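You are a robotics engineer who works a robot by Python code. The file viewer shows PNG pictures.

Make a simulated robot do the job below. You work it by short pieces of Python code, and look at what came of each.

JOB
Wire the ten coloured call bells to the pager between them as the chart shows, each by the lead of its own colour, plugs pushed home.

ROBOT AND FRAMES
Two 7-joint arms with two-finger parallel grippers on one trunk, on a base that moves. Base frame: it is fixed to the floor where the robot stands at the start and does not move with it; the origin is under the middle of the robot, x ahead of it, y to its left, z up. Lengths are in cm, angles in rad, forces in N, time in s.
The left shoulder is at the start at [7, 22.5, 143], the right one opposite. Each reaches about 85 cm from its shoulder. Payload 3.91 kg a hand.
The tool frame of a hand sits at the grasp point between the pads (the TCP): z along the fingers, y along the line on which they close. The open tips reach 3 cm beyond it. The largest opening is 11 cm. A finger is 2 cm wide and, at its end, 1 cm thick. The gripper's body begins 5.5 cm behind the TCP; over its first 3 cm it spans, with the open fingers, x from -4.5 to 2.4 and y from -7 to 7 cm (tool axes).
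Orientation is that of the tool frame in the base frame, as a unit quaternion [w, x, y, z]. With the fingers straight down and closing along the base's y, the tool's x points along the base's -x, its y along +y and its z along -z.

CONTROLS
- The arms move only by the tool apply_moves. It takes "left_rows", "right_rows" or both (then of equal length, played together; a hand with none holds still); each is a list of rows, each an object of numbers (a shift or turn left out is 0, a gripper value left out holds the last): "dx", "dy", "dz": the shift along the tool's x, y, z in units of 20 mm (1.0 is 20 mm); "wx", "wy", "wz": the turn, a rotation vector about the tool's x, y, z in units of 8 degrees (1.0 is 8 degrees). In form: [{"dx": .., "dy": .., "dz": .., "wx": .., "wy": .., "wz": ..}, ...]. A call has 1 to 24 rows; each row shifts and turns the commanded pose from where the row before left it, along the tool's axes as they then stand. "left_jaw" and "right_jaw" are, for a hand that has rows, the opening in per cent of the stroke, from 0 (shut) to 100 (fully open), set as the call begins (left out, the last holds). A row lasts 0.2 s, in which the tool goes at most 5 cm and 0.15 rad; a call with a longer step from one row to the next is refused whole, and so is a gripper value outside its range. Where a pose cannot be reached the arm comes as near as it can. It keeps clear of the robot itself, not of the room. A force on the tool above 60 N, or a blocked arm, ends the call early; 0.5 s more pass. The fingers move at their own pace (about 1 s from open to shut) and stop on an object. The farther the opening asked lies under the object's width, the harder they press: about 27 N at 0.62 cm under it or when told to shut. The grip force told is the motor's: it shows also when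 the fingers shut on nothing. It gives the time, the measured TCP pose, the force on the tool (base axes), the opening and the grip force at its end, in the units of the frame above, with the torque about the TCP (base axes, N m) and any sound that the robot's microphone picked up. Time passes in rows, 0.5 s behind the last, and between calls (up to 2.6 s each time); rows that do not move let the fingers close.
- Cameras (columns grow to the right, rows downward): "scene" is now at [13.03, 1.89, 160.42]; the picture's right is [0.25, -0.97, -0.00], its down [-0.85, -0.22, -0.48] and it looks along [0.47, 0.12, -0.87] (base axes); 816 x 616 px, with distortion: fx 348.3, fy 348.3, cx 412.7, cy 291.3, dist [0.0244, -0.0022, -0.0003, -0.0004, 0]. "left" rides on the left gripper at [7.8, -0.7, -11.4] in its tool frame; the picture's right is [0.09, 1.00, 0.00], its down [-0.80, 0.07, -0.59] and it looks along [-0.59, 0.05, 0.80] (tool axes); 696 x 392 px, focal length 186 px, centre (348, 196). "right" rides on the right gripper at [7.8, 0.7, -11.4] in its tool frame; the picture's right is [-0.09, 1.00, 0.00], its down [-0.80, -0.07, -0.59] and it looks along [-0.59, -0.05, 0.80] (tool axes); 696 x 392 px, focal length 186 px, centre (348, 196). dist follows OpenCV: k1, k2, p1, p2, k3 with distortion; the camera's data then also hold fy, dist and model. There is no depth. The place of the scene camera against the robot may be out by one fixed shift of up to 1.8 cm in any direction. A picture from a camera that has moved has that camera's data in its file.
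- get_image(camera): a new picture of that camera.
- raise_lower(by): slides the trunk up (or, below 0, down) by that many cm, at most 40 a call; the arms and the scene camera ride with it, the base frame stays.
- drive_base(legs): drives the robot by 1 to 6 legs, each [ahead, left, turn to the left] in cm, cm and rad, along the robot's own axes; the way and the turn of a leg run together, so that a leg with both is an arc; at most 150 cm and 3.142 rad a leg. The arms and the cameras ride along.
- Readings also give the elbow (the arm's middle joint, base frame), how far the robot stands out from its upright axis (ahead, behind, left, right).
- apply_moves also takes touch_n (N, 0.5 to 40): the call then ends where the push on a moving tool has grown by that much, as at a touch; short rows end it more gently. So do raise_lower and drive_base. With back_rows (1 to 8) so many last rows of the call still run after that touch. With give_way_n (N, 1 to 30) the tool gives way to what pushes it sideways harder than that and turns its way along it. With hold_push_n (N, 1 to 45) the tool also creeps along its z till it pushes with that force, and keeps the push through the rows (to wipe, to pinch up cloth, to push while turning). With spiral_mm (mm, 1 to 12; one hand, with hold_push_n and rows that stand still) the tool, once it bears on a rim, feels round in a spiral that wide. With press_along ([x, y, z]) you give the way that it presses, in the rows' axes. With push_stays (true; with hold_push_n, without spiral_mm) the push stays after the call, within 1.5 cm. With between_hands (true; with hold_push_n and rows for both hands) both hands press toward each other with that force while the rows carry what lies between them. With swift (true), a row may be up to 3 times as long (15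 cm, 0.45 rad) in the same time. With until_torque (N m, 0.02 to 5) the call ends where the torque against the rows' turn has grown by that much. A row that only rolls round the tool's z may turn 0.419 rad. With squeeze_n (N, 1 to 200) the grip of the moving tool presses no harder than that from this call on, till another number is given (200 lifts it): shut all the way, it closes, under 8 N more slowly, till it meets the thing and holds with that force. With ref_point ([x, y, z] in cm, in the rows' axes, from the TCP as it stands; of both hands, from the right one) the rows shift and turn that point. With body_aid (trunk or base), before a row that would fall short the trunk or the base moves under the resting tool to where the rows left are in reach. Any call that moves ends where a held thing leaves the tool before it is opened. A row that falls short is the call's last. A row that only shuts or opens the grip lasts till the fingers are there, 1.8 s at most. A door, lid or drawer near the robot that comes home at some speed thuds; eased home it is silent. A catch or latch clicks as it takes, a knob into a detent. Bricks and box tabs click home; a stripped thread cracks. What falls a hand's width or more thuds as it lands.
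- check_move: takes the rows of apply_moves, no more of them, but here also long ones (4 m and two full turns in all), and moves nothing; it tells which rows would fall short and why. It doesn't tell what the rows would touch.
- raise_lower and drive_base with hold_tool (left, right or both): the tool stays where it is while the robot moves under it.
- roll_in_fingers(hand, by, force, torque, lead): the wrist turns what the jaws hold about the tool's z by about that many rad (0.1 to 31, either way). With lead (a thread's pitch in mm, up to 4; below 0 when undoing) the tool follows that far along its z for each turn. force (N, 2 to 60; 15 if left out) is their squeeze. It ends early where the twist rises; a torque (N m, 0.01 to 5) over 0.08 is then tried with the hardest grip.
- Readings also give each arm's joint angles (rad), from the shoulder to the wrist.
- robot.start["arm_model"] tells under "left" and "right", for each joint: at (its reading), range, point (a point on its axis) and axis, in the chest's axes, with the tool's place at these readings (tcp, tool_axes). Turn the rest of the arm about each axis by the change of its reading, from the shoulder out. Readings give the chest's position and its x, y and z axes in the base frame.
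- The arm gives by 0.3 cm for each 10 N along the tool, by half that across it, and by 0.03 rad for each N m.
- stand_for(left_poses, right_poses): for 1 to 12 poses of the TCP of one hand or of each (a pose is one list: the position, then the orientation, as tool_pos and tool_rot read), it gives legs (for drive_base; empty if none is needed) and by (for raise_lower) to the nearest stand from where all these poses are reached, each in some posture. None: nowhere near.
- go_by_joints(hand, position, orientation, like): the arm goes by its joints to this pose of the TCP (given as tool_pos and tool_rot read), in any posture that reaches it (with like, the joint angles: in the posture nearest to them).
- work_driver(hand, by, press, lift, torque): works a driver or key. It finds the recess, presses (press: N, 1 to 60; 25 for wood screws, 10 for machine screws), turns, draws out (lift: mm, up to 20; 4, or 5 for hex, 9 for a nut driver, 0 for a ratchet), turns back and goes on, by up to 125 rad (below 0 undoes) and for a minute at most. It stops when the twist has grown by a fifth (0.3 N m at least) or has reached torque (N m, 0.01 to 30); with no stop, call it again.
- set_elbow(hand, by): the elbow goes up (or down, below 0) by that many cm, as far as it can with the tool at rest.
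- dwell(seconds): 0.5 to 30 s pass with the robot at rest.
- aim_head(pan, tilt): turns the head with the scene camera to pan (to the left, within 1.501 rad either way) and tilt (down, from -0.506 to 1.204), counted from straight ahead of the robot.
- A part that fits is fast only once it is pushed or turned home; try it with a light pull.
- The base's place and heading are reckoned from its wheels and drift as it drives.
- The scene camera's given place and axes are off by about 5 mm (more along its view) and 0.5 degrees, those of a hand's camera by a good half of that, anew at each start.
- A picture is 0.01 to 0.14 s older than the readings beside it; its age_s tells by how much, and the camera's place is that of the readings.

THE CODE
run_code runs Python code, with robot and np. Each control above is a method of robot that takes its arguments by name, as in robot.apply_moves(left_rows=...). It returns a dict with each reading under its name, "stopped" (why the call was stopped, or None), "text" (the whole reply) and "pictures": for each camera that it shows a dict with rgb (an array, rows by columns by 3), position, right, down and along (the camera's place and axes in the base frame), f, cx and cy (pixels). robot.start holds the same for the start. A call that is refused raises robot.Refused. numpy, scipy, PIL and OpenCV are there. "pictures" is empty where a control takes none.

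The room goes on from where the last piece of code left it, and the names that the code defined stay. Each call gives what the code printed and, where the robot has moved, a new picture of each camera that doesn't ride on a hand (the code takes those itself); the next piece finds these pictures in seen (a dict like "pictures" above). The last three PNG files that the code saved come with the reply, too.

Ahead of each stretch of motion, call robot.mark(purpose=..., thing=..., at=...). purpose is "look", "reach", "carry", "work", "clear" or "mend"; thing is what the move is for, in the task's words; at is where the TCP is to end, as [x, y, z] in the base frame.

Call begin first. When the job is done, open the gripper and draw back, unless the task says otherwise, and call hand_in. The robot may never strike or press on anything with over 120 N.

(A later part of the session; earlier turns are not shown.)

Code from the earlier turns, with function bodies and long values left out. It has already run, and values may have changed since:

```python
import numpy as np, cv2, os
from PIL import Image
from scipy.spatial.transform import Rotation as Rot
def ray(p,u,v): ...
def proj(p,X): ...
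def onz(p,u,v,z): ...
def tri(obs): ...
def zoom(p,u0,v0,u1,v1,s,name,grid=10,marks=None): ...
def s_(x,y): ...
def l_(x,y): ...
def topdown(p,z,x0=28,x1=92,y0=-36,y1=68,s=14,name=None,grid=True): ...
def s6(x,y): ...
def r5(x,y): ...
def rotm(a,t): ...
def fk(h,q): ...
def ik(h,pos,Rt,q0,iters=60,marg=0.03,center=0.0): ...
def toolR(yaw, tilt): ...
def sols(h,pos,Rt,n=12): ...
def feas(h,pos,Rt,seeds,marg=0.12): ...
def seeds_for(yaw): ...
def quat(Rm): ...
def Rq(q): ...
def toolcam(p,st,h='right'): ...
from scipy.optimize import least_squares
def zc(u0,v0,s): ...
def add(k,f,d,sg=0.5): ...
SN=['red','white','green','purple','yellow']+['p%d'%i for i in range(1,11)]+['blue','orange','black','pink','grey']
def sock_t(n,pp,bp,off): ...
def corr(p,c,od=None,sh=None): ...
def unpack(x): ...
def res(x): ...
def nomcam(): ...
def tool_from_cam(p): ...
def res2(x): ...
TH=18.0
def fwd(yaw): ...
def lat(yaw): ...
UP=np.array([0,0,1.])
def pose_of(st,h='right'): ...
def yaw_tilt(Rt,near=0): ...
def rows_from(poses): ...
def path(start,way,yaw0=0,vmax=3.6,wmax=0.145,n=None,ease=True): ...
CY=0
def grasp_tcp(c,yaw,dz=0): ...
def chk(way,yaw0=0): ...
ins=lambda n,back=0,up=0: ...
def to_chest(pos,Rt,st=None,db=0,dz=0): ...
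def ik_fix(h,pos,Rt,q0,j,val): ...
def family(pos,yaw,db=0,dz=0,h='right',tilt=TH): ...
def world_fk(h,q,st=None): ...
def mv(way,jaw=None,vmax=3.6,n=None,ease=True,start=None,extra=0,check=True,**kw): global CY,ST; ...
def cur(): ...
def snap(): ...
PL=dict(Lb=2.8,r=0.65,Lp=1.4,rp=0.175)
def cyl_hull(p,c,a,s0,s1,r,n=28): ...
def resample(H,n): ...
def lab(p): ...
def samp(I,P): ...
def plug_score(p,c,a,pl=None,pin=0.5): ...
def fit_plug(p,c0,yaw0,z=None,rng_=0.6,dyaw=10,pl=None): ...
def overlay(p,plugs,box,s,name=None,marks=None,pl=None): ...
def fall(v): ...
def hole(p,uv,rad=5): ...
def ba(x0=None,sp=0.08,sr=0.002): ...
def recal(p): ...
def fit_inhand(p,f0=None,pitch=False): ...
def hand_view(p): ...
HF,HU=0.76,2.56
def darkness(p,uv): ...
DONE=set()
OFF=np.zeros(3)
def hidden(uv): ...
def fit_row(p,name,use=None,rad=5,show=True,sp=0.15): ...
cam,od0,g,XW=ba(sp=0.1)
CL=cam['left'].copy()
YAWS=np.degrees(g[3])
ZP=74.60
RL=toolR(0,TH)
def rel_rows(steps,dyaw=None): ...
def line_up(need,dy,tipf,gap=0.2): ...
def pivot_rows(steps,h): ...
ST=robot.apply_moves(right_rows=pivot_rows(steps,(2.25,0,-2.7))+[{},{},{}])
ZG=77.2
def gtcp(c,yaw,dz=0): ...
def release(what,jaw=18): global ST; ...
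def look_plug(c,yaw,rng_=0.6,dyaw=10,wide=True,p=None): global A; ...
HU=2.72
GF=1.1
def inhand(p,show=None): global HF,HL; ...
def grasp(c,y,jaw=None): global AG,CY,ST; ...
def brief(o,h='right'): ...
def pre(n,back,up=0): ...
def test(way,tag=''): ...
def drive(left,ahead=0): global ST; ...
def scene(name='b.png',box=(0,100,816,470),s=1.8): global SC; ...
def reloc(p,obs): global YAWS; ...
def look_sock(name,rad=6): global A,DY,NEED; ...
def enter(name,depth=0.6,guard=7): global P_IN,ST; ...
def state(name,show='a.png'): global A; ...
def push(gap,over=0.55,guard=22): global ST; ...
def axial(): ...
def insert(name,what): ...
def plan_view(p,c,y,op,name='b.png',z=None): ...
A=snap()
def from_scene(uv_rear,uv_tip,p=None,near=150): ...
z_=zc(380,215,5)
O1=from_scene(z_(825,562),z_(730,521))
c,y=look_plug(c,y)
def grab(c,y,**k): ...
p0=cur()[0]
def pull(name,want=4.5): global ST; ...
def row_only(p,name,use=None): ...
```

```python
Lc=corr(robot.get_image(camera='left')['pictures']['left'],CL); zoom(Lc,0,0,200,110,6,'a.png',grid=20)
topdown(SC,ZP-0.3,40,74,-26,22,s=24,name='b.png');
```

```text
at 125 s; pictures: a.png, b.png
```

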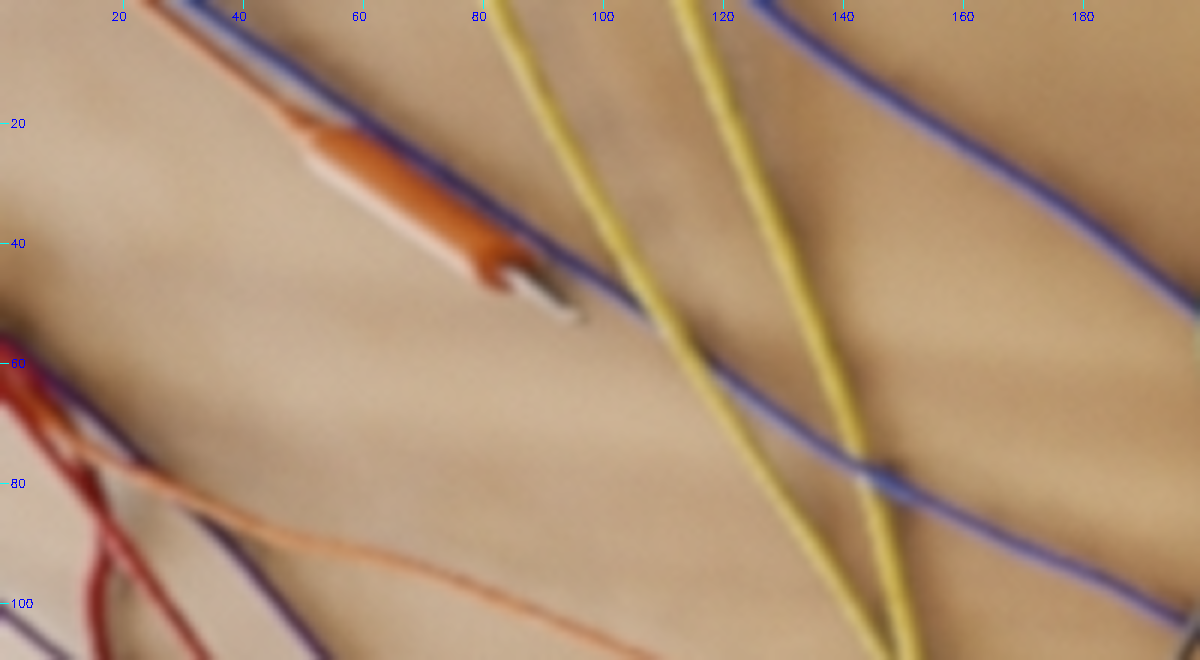

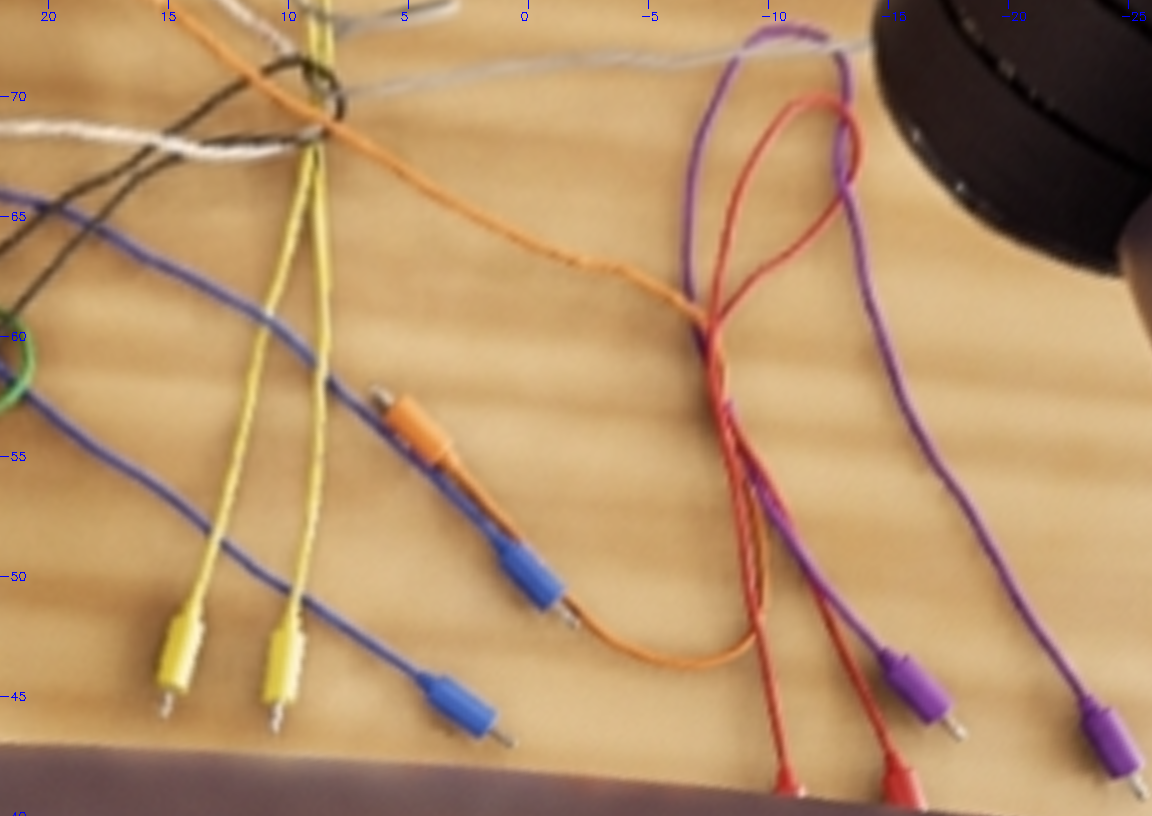

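```python
def set_grip(th,rise=0.0):
    global TH,RL,ZG,GF,HU,RISE,ZT
    dep=lambda t:3*np.cos(np.radians(t))+0.95*np.sin(np.radians(t))
    TH=th; RL=toolR(0,TH); RISE=rise; ZT=77.14+dep(th)-dep(18); ZG=ZT+0.06
    GF=1.1+3*(np.sin(np.radians(th))-np.sin(np.radians(18))); HU=2.71+dep(th)-dep(18)+rise
def inhand(p,show=None):
    global HF,HL
    H=hand_view(p); c,y,s=fit_plug(H,(GF+0.1+RISE,0),0,z=-HU,rng_=0.6,dyaw=0); HF=c[0]; HL=c[1]; print('in hand',c,round(y,1),round(s,2))
    return overlay(H,[(c,fwd(y))],(315,135,385,205),6,show)
def grasp(c,y,jaw=None,back=0.0,side=0.0):
    global ST,CY,AG
    t,Rt=A['tool']; t=np.array([t[0],t[1],(t[2]+cur()[0][2])/2]); tg=gtcp(c,y)-back*fwd(y)+side*lat(y)
    ps=path((t,Rt),[(tg+UP*1.9,y,TH),(tg+UP*0.3,y,TH)],yaw0=CY,vmax=1.0,wmax=0.11,ease=False)
    ps+=[(tg+UP*(0.3-0.12*k),toolR(y,TH)) for k in range(1,8)]
    kw={} if jaw is None else dict(right_jaw=jaw)
    if RISE: ps+=[(ps[-1][0]+UP*RISE,toolR(y,TH))]; kw['back_rows']=1
    rows=rows_from(ps); ck=robot.check_move(right_rows=rows)
    if 'every row' not in ck['text']: print(ck['text']); raise RuntimeError('short')
    ST=robot.apply_moves(right_rows=rows,touch_n=2.5,**kw); CY=y; brief(ST)
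    p=snap(); z=(p['tool'][0][2]+cur()[0][2])/2
    H=hand_view(p); c2,y2,s=fit_plug(H,(GF+back,0),0,z=-(HU-0.11),rng_=0.4,dyaw=5); print('z',round(z,2),'between fingers',c2,round(y2,1),round(s,2))
    a=overlay(H,[(c2,fwd(y2))],(315,135,385,205),6)
    if abs(z-ZT-RISE)>0.22 or abs(c2[1])>0.45 or abs(c2[0]-GF-back)>0.45:
        Image.fromarray(a).save('a.png'); raise RuntimeError('look first')
    ST=robot.apply_moves(right_rows=[{}],right_jaw=0); brief(ST)
    AG=snap(); b=inhand(AG); Image.fromarray(np.hstack([a,b])).save('a.png')
z_=zc(480,270,5)
O2=from_scene(z_(217,412),z_(152,335),near=50)
release('orange plug in port 4')
set_grip(8,0.40); print(TH,ZG,GF,HU)
c,y=O2
robot.mark(purpose='reach',thing='orange lead, second plug',at=gtcp(c,y,RISE).tolist())
p0=cur()[0]
mv([(p0+UP*4-fwd(YAWS)*1.3,YAWS,18),(np.array([66,12,87.]),20,14),(gtcp(c,y,4.0),y,TH)])
c,y=look_plug(c,y); plan_view(A,c,y,2.0)
```

```text
scene plug [55.521  4.974 74.6  ] 44.9 4.53
t=125.9 pos=[77.59 19.2  81.67] yaw=-4.2 tilt=18.2 F=[1.84, 1.11, -1.11] M=[0.01, -0.05, 0.0] w=1.98 gf=0.1 q=[ 1.16 -0.08 -1.39  0.69 -1.06 -0.61  2.11]
8 77.15628295859511 0.5904683197553542 3.066282958595113
t=128.9 pos=[54.92  4.63 81.21] yaw=44.9 tilt=7.9 F=[0.2, 0.6, -0.4] M=[-0.02, -0.02, -0.01] w=1.98 gf=0.1 q=[ 1.12  0.74 -1.61  1.88 -1.18 -0.45  1.74]
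   rows 10 aim [55.1   4.56 81.16]
plug [55.923  4.648 74.6  ] 45.8 score 4.84
at 129 s; pictures: scene, a.png, b.png
```

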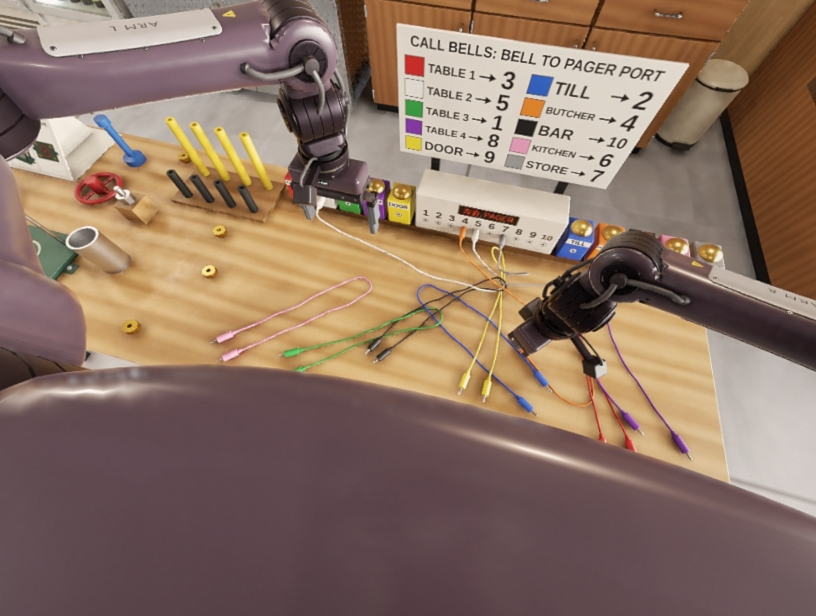

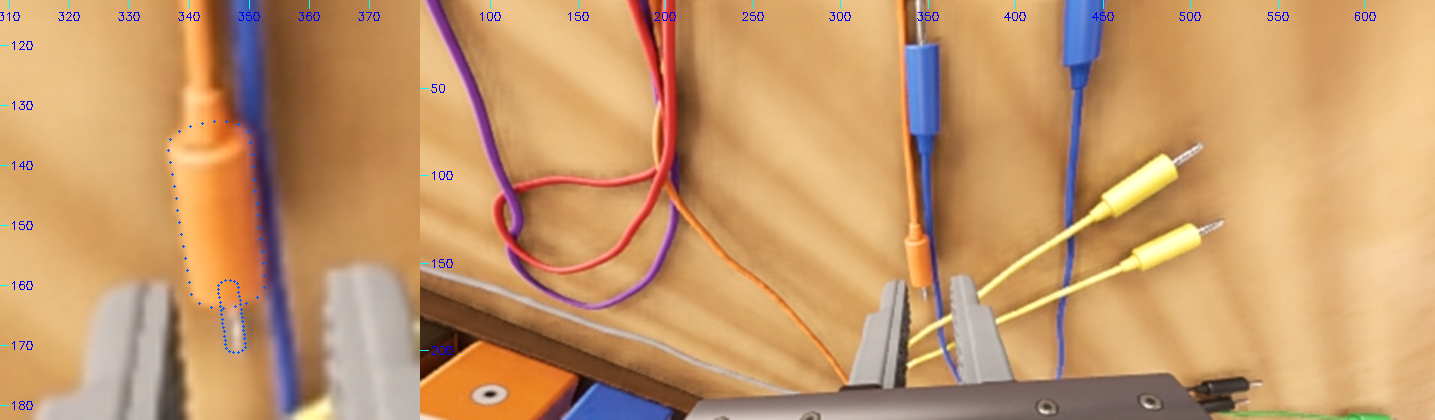

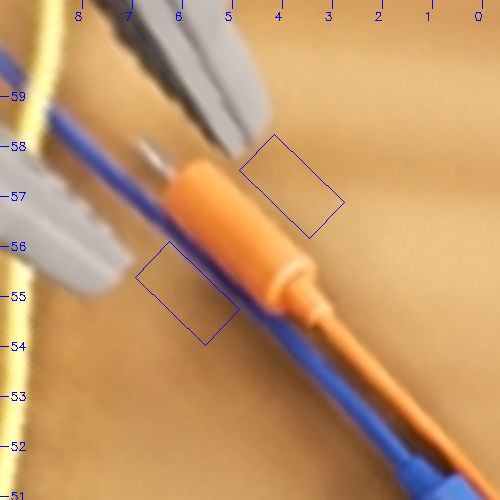

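```python
set_grip(8,0.45)
grasp(c,y,jaw=23)
```

```text
t=132.3 pos=[55.35  4.26 77.41] yaw=45.8 tilt=8.1 F=[0.6, 0.3, -1.1] M=[-0.02, 0.0, -0.01] w=2.56 gf=0.0 q=[ 1.09  0.73 -1.66  1.78 -1.06 -0.45  1.63]
   >> a touch in row 8; it went on from row 12
z 77.5 between fingers [ 0.581 -0.101 -3.006] 0.6 5.12
t=133.1 pos=[55.34  4.27 77.45] yaw=45.8 tilt=8.1 F=[0.03, -0.01, -0.23] M=[0.0, 0.05, 0.01] w=1.16 gf=27.5 q=[ 1.09  0.73 -1.66  1.78 -1.07 -0.45  1.63]
in hand [ 0.655 -0.036 -3.116] -0.6 5.11
at 133 s; pictures: scene, a.png
```

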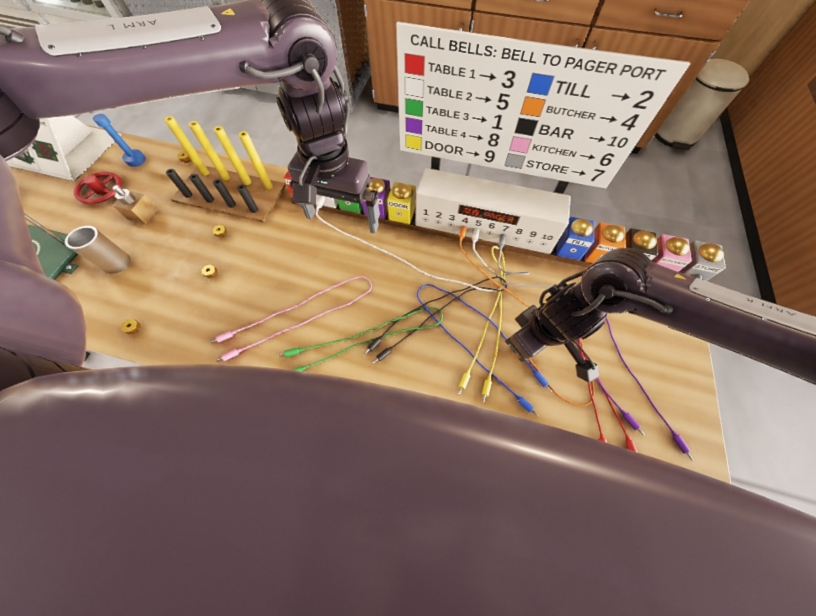

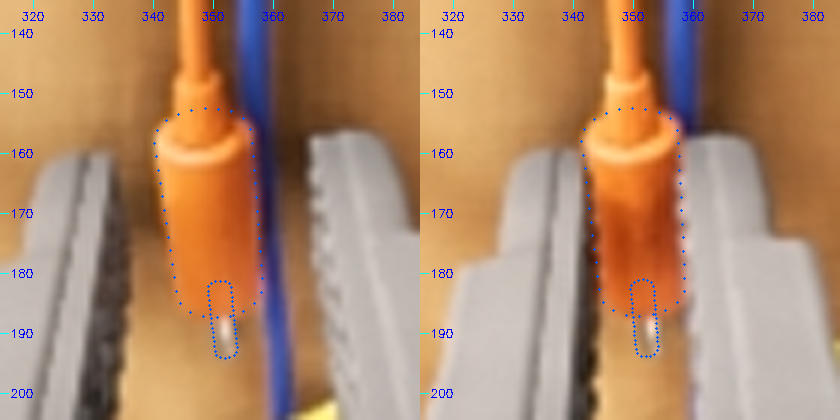

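```python
HU=3.05; inhand(AG)
robot.mark(purpose='carry',thing='orange plug to the orange bell (BUTCHER)',at=pre('orange',-1.3).tolist())
p0=cur()[0]
mv([(p0+[0.3,-0.3,4.5],CY-2,TH),(np.array([62,-4,90.]),20,TH),(pre('orange',3.0,4.0),YAWS+2,TH),(pre('orange',1.1),YAWS,TH)])
look_sock('orange')
scene('b.png',(480,270,720,470),4);
```

```text
in hand [ 0.604 -0.033 -3.05 ] -0.6 5.11
t=136.0 pos=[ 73.93 -11.18  81.9 ] yaw=-3.8 tilt=7.9 F=[0.4, 0.5, 0.7] M=[-0.01, 0.01, -0.01] w=1.16 gf=26.8 q=[ 1.3   0.62 -1.63  1.09 -1.14 -0.16  2.  ]
   rows 12 aim [ 73.75 -11.15  81.85]
in hand [ 1.619 -0.073 -3.05 ] 0.0 4.79
holes {'p8': 0.0, 'p9': 0.0, 'p10': 0.1, 'blue': 0.1, 'orange': 0.0, 'black': 0.0, 'pink': 0.0}
hole in hand frame [ 4.158 -0.072 -3.017] shift from map [-0.031 -0.065  0.042  0.    -0.   ] row yaw -0.43
need [-0.111 -0.072  0.033] yaw -0.43
at 136 s; pictures: scene, a.png, b.png
```

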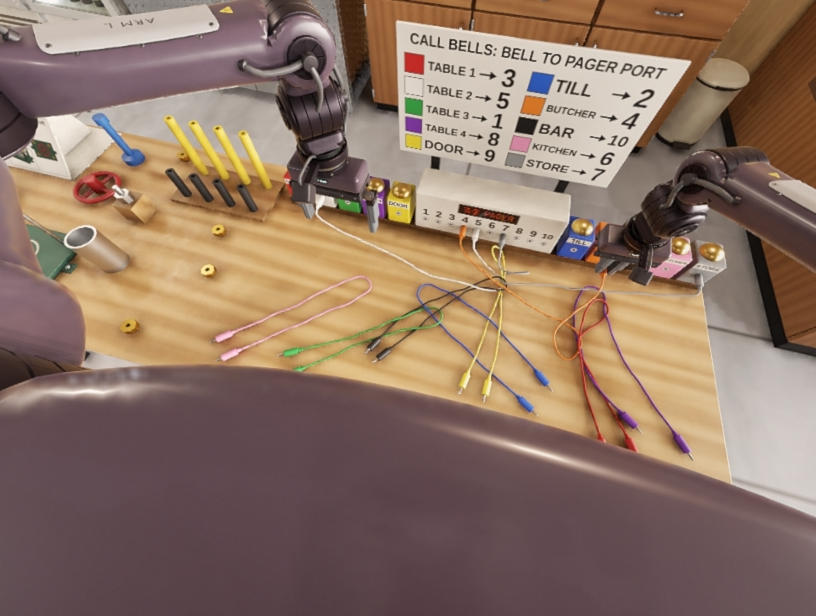

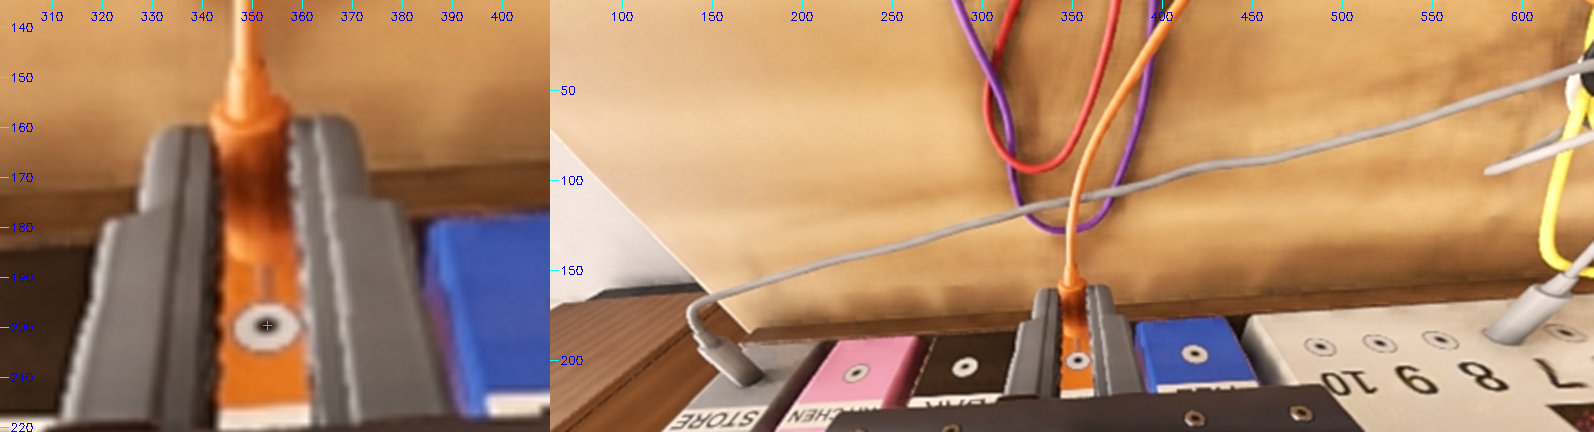

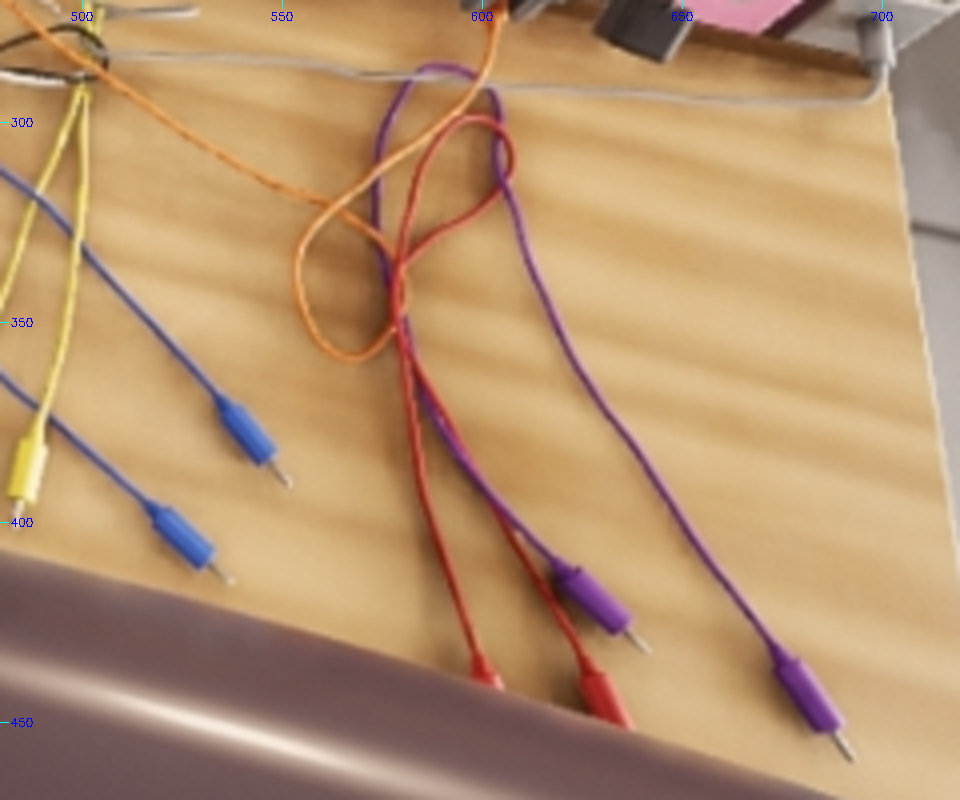

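```python
def local_fit(p):
    H=hand_view(p); fs=HF+np.arange(-0.4,0.41,0.04); s=[plug_score(H,np.array([f,-0.02,-HU]),fwd(-0.5)) for f in fs]; return fs[int(np.argmax(s))]
def look_sock(name,rad=6):
    global A,NEED,DY
    A=snap(); print('plug ahead now %.2f, at grasp %.2f'%(local_fit(A),HF)); Xh,DY,B=fit_row(A,name,rad=rad)
    NEED=Xh-np.array([HF+PL['Lb']/2+PL['Lp'],0,-HU]); print('need',NEED,'yaw',round(DY,2))
    a=overlay(hand_view(A),[(np.array([HF,-0.02,-HU]),fwd(-0.5))],(305,135,400,222),5,marks=B); b=zoom(A,60,0,640,240,1.8,None,grid=50); hh=min(a.shape[0],b.shape[0])
    Image.fromarray(np.hstack([a[:hh],b[:hh]])).save('a.png')
def state(name,show='a.png'):
    global A
    A=snap(); Xh=row_only(A,name); gap=Xh[0]-HF-1.35+(Xh[2]+HU)*(1.1 if TH>12 else 0.8)
    print('socket',Xh,'gap %.2f'%gap,'(plug moved %.2f)'%(local_fit(A)-HF))
    if show: overlay(hand_view(A),[(np.array([HF,-0.02,-HU]),fwd(-0.5))],(310,140,395,215),4,show)
    return gap
HF=0.604; look_sock('orange')
insert('orange','orange plug in the orange bell')
```

```text
plug ahead now 0.64, at grasp 0.60
holes {'p8': 0.0, 'p9': 0.0, 'p10': 0.0, 'blue': 0.1, 'orange': 0.0, 'black': 0.0, 'pink': 0.0}
hole in hand frame [ 4.157 -0.072 -3.017] shift from map [-0.032 -0.065  0.042  0.    -0.   ] row yaw -0.43
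need [ 0.903 -0.072  0.033] yaw -0.43
t=138.2 pos=[ 75.47 -11.24  82.03] yaw=-4.5 tilt=7.7 F=[-2.4, 1.11, -2.03] M=[0.04, 0.15, 0.03] w=1.16 gf=26.6 q=[ 1.31  0.56 -1.63  0.97 -1.15 -0.13  1.97]
socket [ 2.686  0.011 -3.09 ] gap 0.70 (plug moved 0.04)
t=140.0 pos=[ 76.2  -11.29  81.89] yaw=-4.4 tilt=6.9 F=[-13.21, 1.99, 1.59] M=[0.02, 0.31, 0.04] w=1.16 gf=26.9 q=[ 1.31  0.51 -1.64  0.87 -1.16 -0.1   1.93]
   >> heard: snap
socket [ 1.993 -0.002 -3.082] gap 0.01 (plug moved -0.00)
t=141.1 pos=[ 76.15 -11.27  81.84] yaw=-4.7 tilt=7.8 F=[1.53, -0.78, -2.81] M=[-0.04, 0.03, -0.01] w=1.16 gf=27.4 q=[ 1.31  0.55 -1.63  0.94 -1.15 -0.13  1.96]
pull 1.6 N
socket [ 1.989 -0.003 -3.068] gap 0.02 (plug moved -0.00)
HOME orange
at 141 s; pictures: scene, a.png
```

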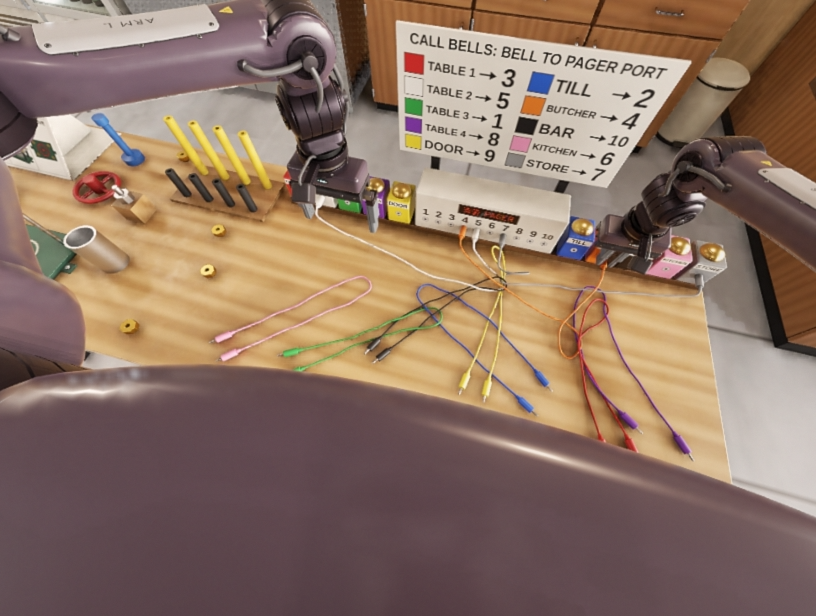

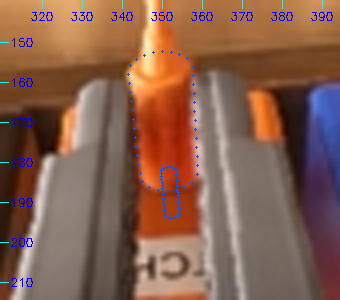

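```python
scene(None)
def from_map(rear,tip,near=150):
    return from_scene(proj(SC,np.r_[rear,ZP-0.3]),proj(SC,np.r_[tip,ZP-0.3]),near=near)
Y1=from_map((48.1,9.9),(43.6,10.5)); Y2=from_map((48.5,14.0),(44.2,15.1))
release('orange plug in the orange bell')
set_grip(18,0)
c,y=Y1
robot.mark(purpose='reach',thing='yellow lead, first plug',at=gtcp(c,y).tolist())
p0=cur()[0]
mv([(p0+UP*4-fwd(YAWS)*1.3,YAWS+3,9),(np.array([61,0,88.]),80,14),(gtcp(c,y,4.5),y,TH)],jaw=22)
c,y=look_plug(c,y); plan_view(A,c,y,2.4)
```

```text
scene plug [46.207 10.176 74.6  ] 172.3 4.42
scene plug [46.69  14.507 74.6  ] 165.5 4.48
t=142.5 pos=[ 75.95 -11.31  81.96] yaw=-4.7 tilt=7.8 F=[0.26, -0.45, -0.73] M=[-0.04, 0.04, 0.01] w=1.94 gf=0.1 q=[ 1.31  0.55 -1.63  0.95 -1.15 -0.13  1.96]
t=148.4 pos=[47.19 10.02 81.76] yaw=172.4 tilt=17.6 F=[0.2, -0.4, -0.4] M=[-0.01, -0.03, -0.02] w=2.49 gf=0.1 q=[ 1.41  0.43 -1.97  1.81 -1.2   0.05 -0.15]
   rows 24 aim [47.3  10.03 81.7 ]
plug [45.891 10.175 74.6  ] 171.3 score 4.79
at 148 s; pictures: scene, a.png, b.png
```

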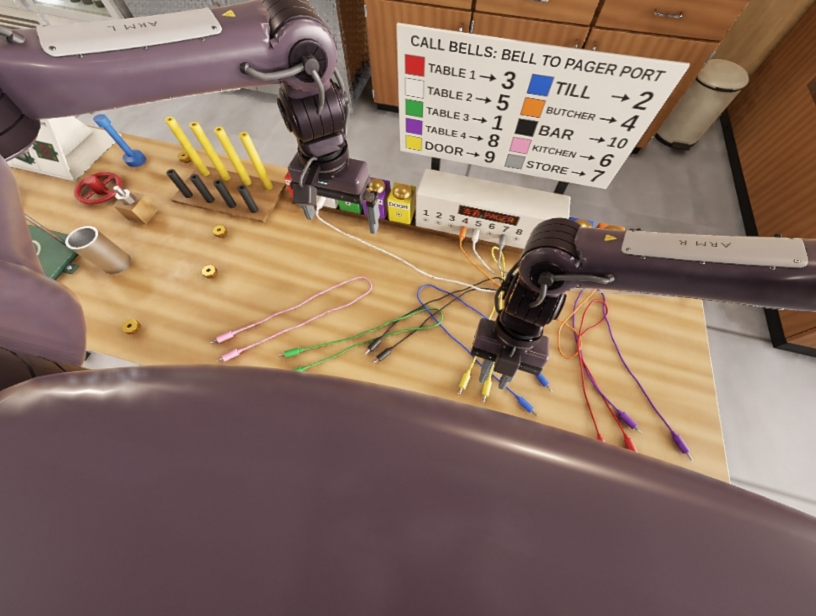

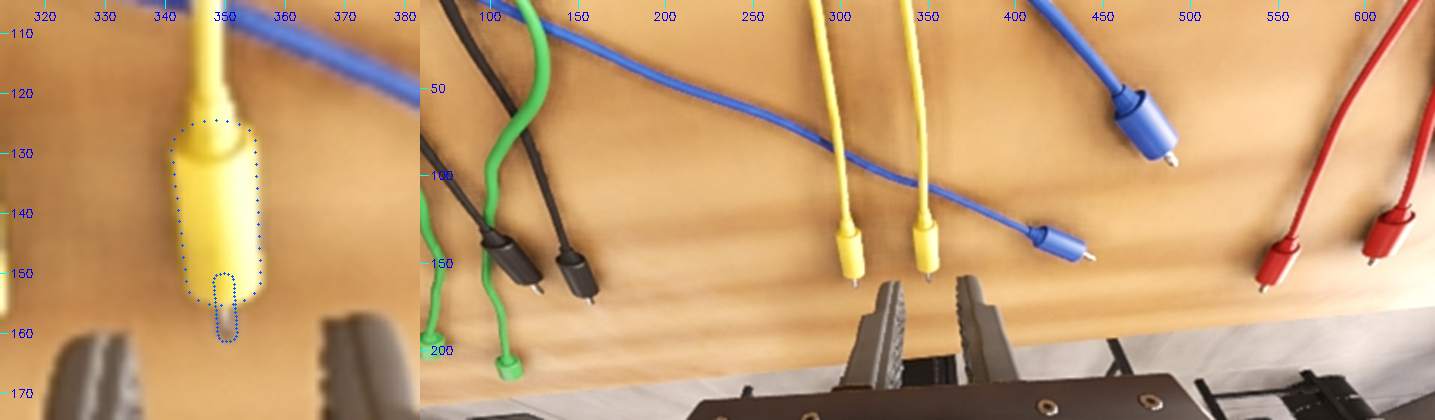

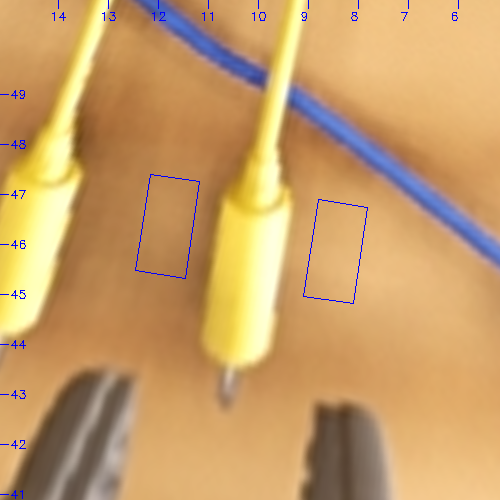

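```python
grab(c,y)
robot.mark(purpose='carry',thing='yellow plug to pager port 9',at=pre('p9',-1.3).tolist())
p0=cur()[0]
mv([(p0+[1.0,-0.3,5],CY-12,TH),(np.array([58,5,89.]),75,TH),(pre('p9',2.5,4.0),YAWS+6,TH),(pre('p9',1.2),YAWS,TH)])
look_sock('p9')
```

```text
t=151.7 pos=[46.95 10.01 77.1 ] yaw=171.4 tilt=18.0 F=[0.0, -0.5, 2.2] M=[-0.05, 0.06, -0.01] w=2.5 gf=0.2 q=[ 1.32  0.4  -2.01  1.7  -1.13  0.01 -0.21]
   >> stopped in row 10 (right hand): the force on the tool changed by as much as was asked; the commanded pose now lies on the row's line, as far along as 
z 77.09 between fingers [ 1.071  0.058 -2.6  ] -0.2 4.54
t=152.4 pos=[46.98  9.98 77.14] yaw=171.2 tilt=18.2 F=[-0.28, -0.41, 1.38] M=[-0.01, 0.0, 0.02] w=1.15 gf=27.0 q=[ 1.32  0.4  -2.01  1.7  -1.13  0.01 -0.21]
in hand [ 1.157  0.014 -2.71 ] -1.1 4.99
t=157.5 pos=[74.5   4.76 81.49] yaw=-4.0 tilt=18.0 F=[1.0, 0.1, -0.1] M=[-0.02, -0.02, -0.03] w=1.15 gf=26.8 q=[ 1.22  0.41 -1.59  1.22 -1.05 -0.46  2.26]
   rows 23 aim [74.27  4.63 81.51]
plug ahead now 1.16, at grasp 1.16
holes {'p1': 0.0, 'p2': 0.0, 'p3': 0.1, 'p6': 0.1, 'p9': 0.0, 'blue': 0.0, 'black': 0.0}
hole in hand frame [ 4.83  -0.197 -2.609] shift from map [-0.016 -0.037  0.03  -0.     0.   ] row yaw -0.2
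need [ 1.023 -0.197  0.101] yaw -0.2
at 157 s; pictures: scene, a.png
```

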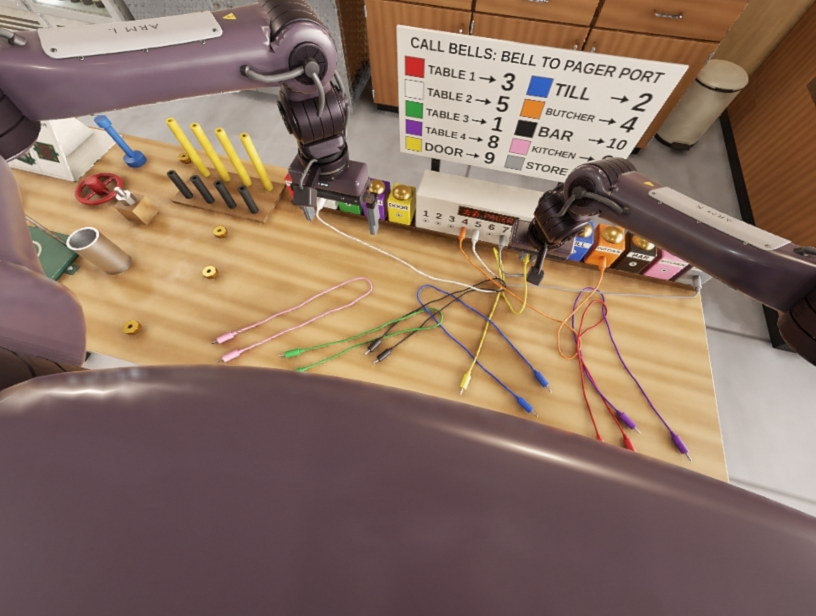

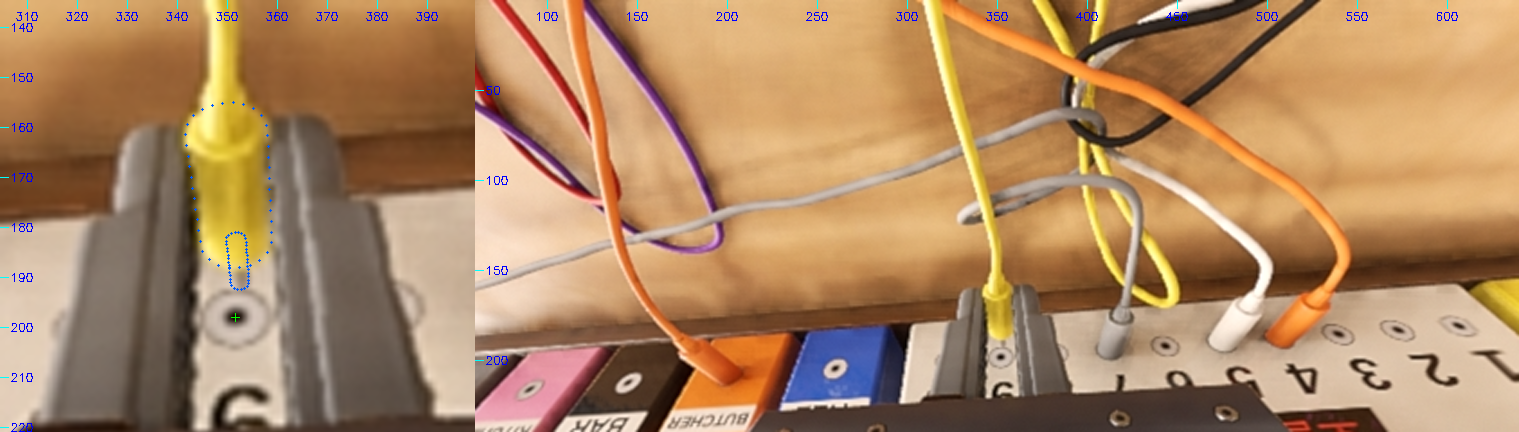

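```python
NEED[2]-=0.05
insert('p9','yellow plug in pager port 9')
scene(None); c,y,s=fit_plug(SC,Y2[0],Y2[1],rng_=0.4,dyaw=5); print(c,y,s)
assert s>4
release('yellow plug in port 9')
robot.mark(purpose='reach',thing='yellow lead, second plug',at=gtcp(c,y).tolist())
p0=cur()[0]
mv([(p0+UP*4-fwd(YAWS)*1.0,YAWS+3,TH),(np.array([61,9,89.]),80,TH),(gtcp(c,y,4.5),y,TH)],jaw=22)
c,y=look_plug(c,y); plan_view(A,c,y,2.4)
```

```text
t=159.6 pos=[75.92  4.52 81.47] yaw=-3.8 tilt=17.7 F=[-3.23, 0.38, 0.61] M=[-0.01, 0.07, 0.01] w=1.15 gf=27.4 q=[ 1.22  0.38 -1.58  1.13 -1.04 -0.43  2.21]
socket [ 3.31  -0.003 -2.709] gap 0.80 (plug moved -0.00)
t=161.4 pos=[76.7   4.32 81.56] yaw=-3.9 tilt=17.0 F=[-13.06, 0.28, 2.3] M=[-0.01, 0.28, -0.05] w=1.14 gf=26.9 q=[ 1.23  0.34 -1.58  1.06 -1.05 -0.4   2.18]
   >> heard: snap
socket [ 2.545  0.002 -2.696] gap 0.05 (plug moved -0.04)
t=162.5 pos=[76.65  4.32 81.54] yaw=-4.0 tilt=18.1 F=[2.86, 0.39, -1.5] M=[0.02, -0.04, 0.04] w=1.15 gf=26.5 q=[ 1.22  0.36 -1.58  1.11 -1.03 -0.42  2.2 ]
pull 2.8 N
socket [ 2.547 -0.001 -2.708] gap 0.04 (plug moved -0.04)
HOME p9
[46.747 14.299 74.6  ] 166.14681986161168 4.4121599197387695
t=163.6 pos=[76.51  4.52 81.51] yaw=-4.0 tilt=18.1 F=[1.21, 0.15, -0.42] M=[-0.01, -0.04, -0.02] w=1.97 gf=0.1 q=[ 1.22  0.36 -1.58  1.11 -1.04 -0.43  2.2 ]
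t=168.7 pos=[47.7  13.97 81.77] yaw=166.2 tilt=17.8 F=[0.4, 0.7, -0.5] M=[0.0, 0.01, -0.03] w=2.46 gf=0.0 q=[ 1.41  0.33 -1.96  1.75 -1.16  0.08  0.  ]
   rows 23 aim [47.81 14.04 81.7 ]
plug [46.434 14.361 74.6  ] 165.1 score 4.92
at 169 s; pictures: scene, a.png, b.png
```

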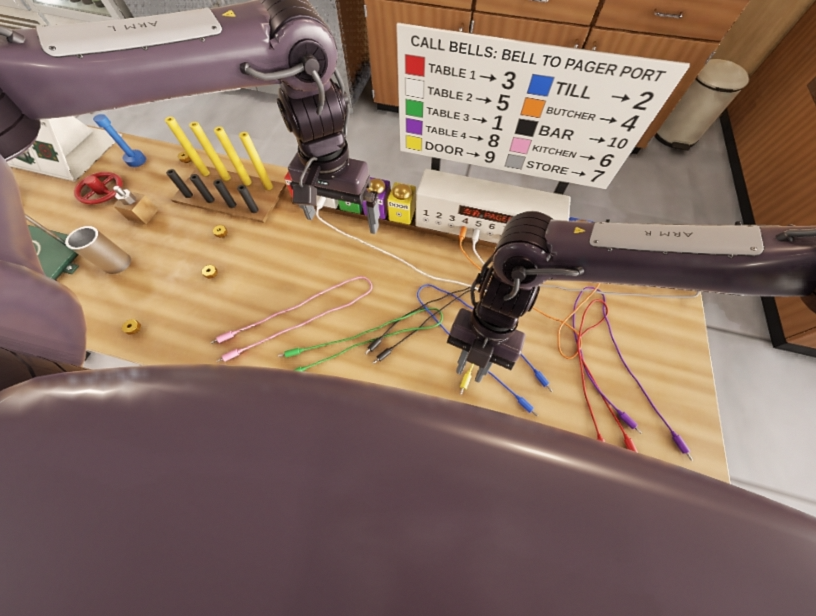

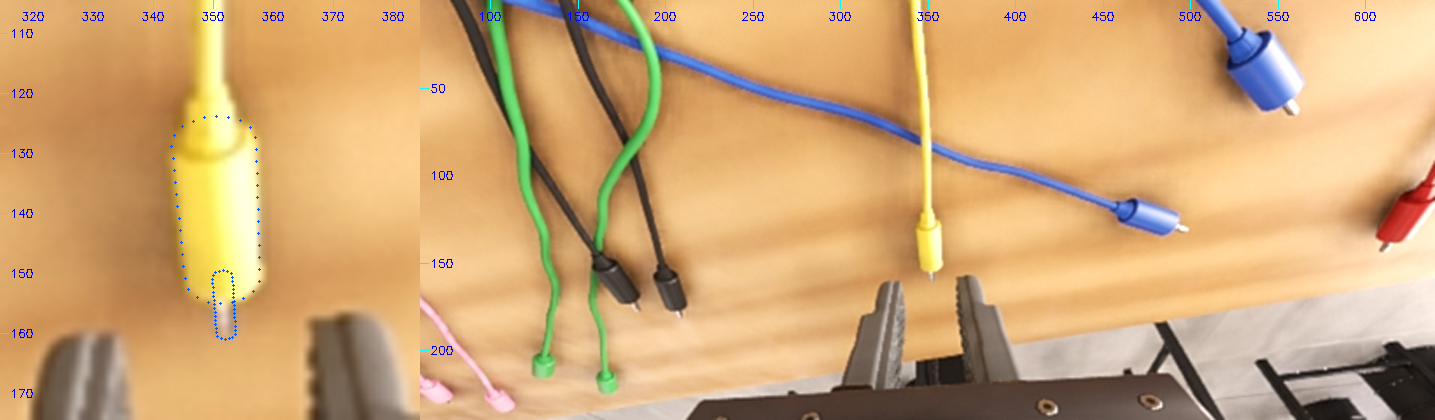

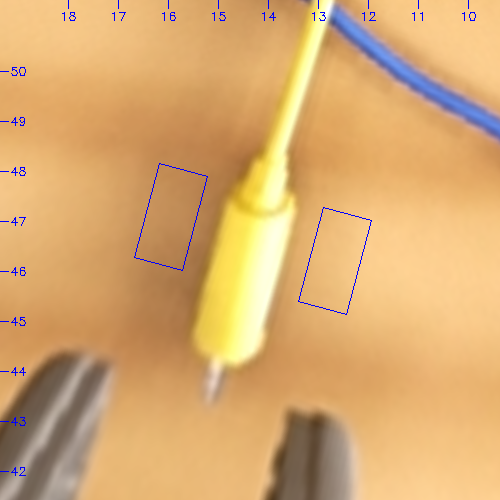

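```python
grab(c,y)
robot.mark(purpose='carry',thing='yellow plug to the yellow bell (DOOR)',at=pre('yellow',-1.3).tolist())
p0=cur()[0]
mv([(p0+[1.0,-0.3,5],CY-12,TH),(np.array([62,12,88.]),65,TH)])
drive(15)
scene('a.png',(330,180,760,440),3)
print({n:proj(SC,XW[n]).round(1) for n in ('red','green','purple','yellow','p1','p2','p3','p8','p10','blue','black','pink')})
```

```text
t=171.9 pos=[47.77 13.73 77.26] yaw=165.1 tilt=18.1 F=[0.2, -0.2, 0.1] M=[0.01, 0.01, 0.01] w=2.46 gf=0.0 q=[ 1.33  0.3  -2.01  1.64 -1.09  0.04 -0.05]
   >> stopped in row 10 (right hand): the force on the tool changed by as much as was asked; the commanded pose now lies on the row's line, as far along as 
z 77.12 between fingers [ 1.305 -0.05  -2.6  ] 0.5 4.67
t=172.8 pos=[47.81 13.92 77.08] yaw=165.1 tilt=18.1 F=[0.28, -0.1, 0.7] M=[-0.01, -0.01, 0.01] w=1.17 gf=27.6 q=[ 1.33  0.3  -2.01  1.64 -1.09  0.04 -0.05]
in hand [ 1.445  0.02  -2.71 ] -0.6 4.71
t=175.9 pos=[62.11 11.83 88.08] yaw=64.5 tilt=18.2 F=[0.3, -1.0, -0.6] M=[-0.01, 0.02, -0.02] w=1.17 gf=27.3 q=[ 1.33  0.61 -1.62  1.77 -1.09 -0.2   1.44]
   rows 14 aim [62. 12. 88.]
t=177.9 pos=[63.04 27.19 88.05] yaw=64.8 tilt=18.4 F=[-1.0, -0.2, -1.1] M=[-0.01, 0.01, -0.01] w=1.17 gf=27.5 q=[ 1.33  0.61 -1.62  1.77 -1.09 -0.2   1.44]
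base [17.01, 34.71, -0.069] stopped None
{'red': array([358.3, 205. ]), 'green': array([409.5, 215.9]), 'purple': array([435.7, 221.5]), 'yellow': array([462.5, 227.1]), 'p1': array([490.6, 233. ]), 'p2': array([503.8, 235.8]), 'p3': array([517.2, 238.6]), 'p8': array([586.2, 252.9]), 'p10': array([614.9, 258.8]), 'blue': array([646.8, 265.3]), 'black': array([711.1, 278.5]), 'pink': array([744.7, 285.3])}
at 178 s; pictures: scene, a.png
```

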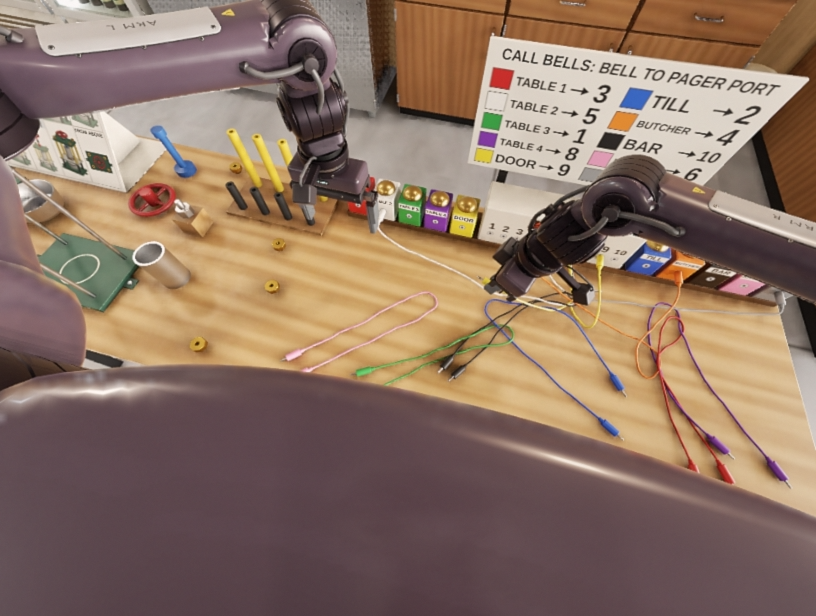

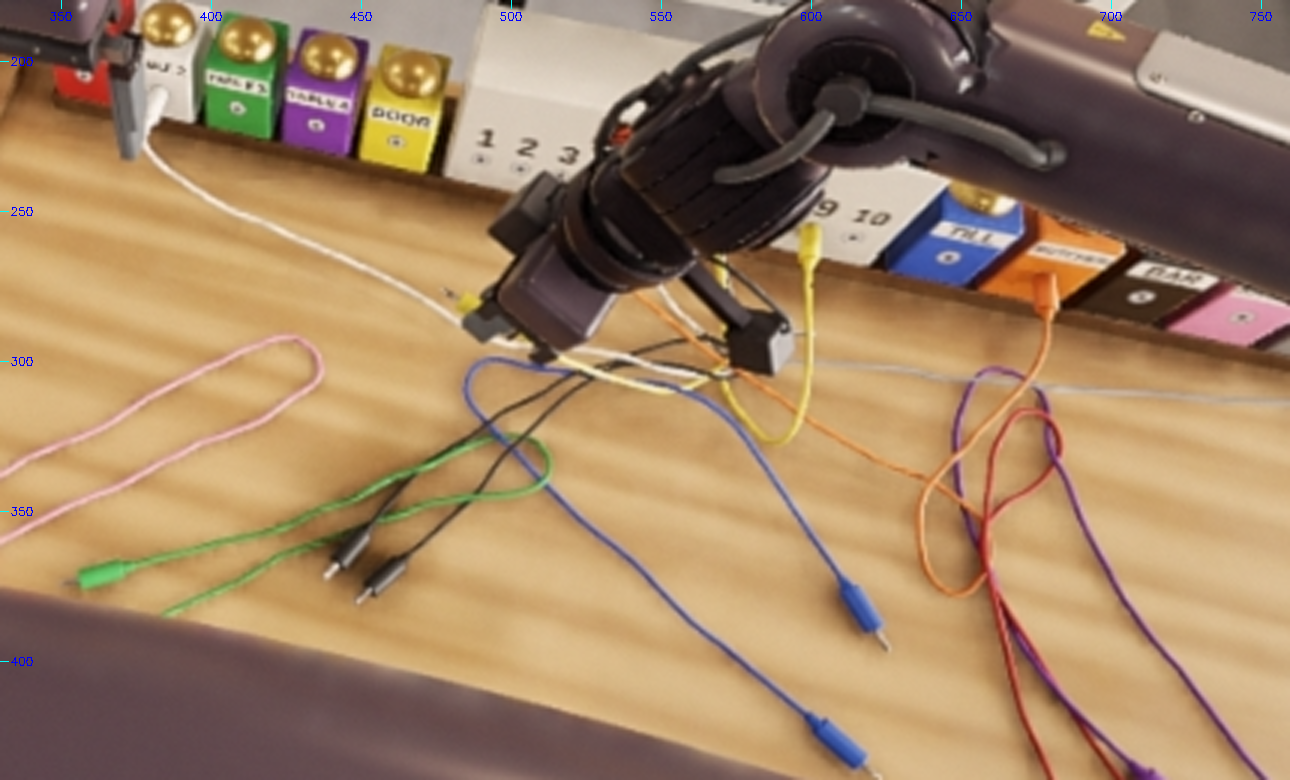

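```python
z_=zc(330,180,3)
reloc(SC,{n:z_(*v) for n,v in dict(red=(85,76),green=(236,108),purple=(316,124),yellow=(396,141),p1=(481,159),p2=(520,168),p10=(853,237),blue=(948,257),black=(1141,297),pink=(1242,317)).items()})
mv([(pre('yellow',3.5,3.0)-lat(YAWS)*1.5,YAWS+12,TH),(pre('yellow',1.2),YAWS,TH)],extra=0)
look_sock('yellow')
```

```text
map shift [ 0.013  0.193 -0.001] res 0.4
t=180.4 pos=[76.31 35.19 81.6 ] yaw=-4.3 tilt=18.2 F=[-0.5, -0.5, 0.6] M=[0.0, -0.04, -0.01] w=1.17 gf=26.4 q=[ 1.2  -0.05 -1.54  0.84 -1.1  -0.54  2.32]
   rows 10 aim [76.27 35.26 81.51]
plug ahead now 1.40, at grasp 1.44
holes {'green': 0.0, 'purple': 0.1, 'yellow': 0.0, 'p1': 0.1, 'p2': 0.0, 'p3': 0.0, 'p6': 0.1, 'p8': 0.0}
hole in hand frame [ 5.151  0.05  -2.788] shift from map [-0.104  0.053  0.029  0.001  0.001] row yaw 0.02
need [ 1.056  0.05  -0.078] yaw 0.02
at 180 s; pictures: scene, a.png
```

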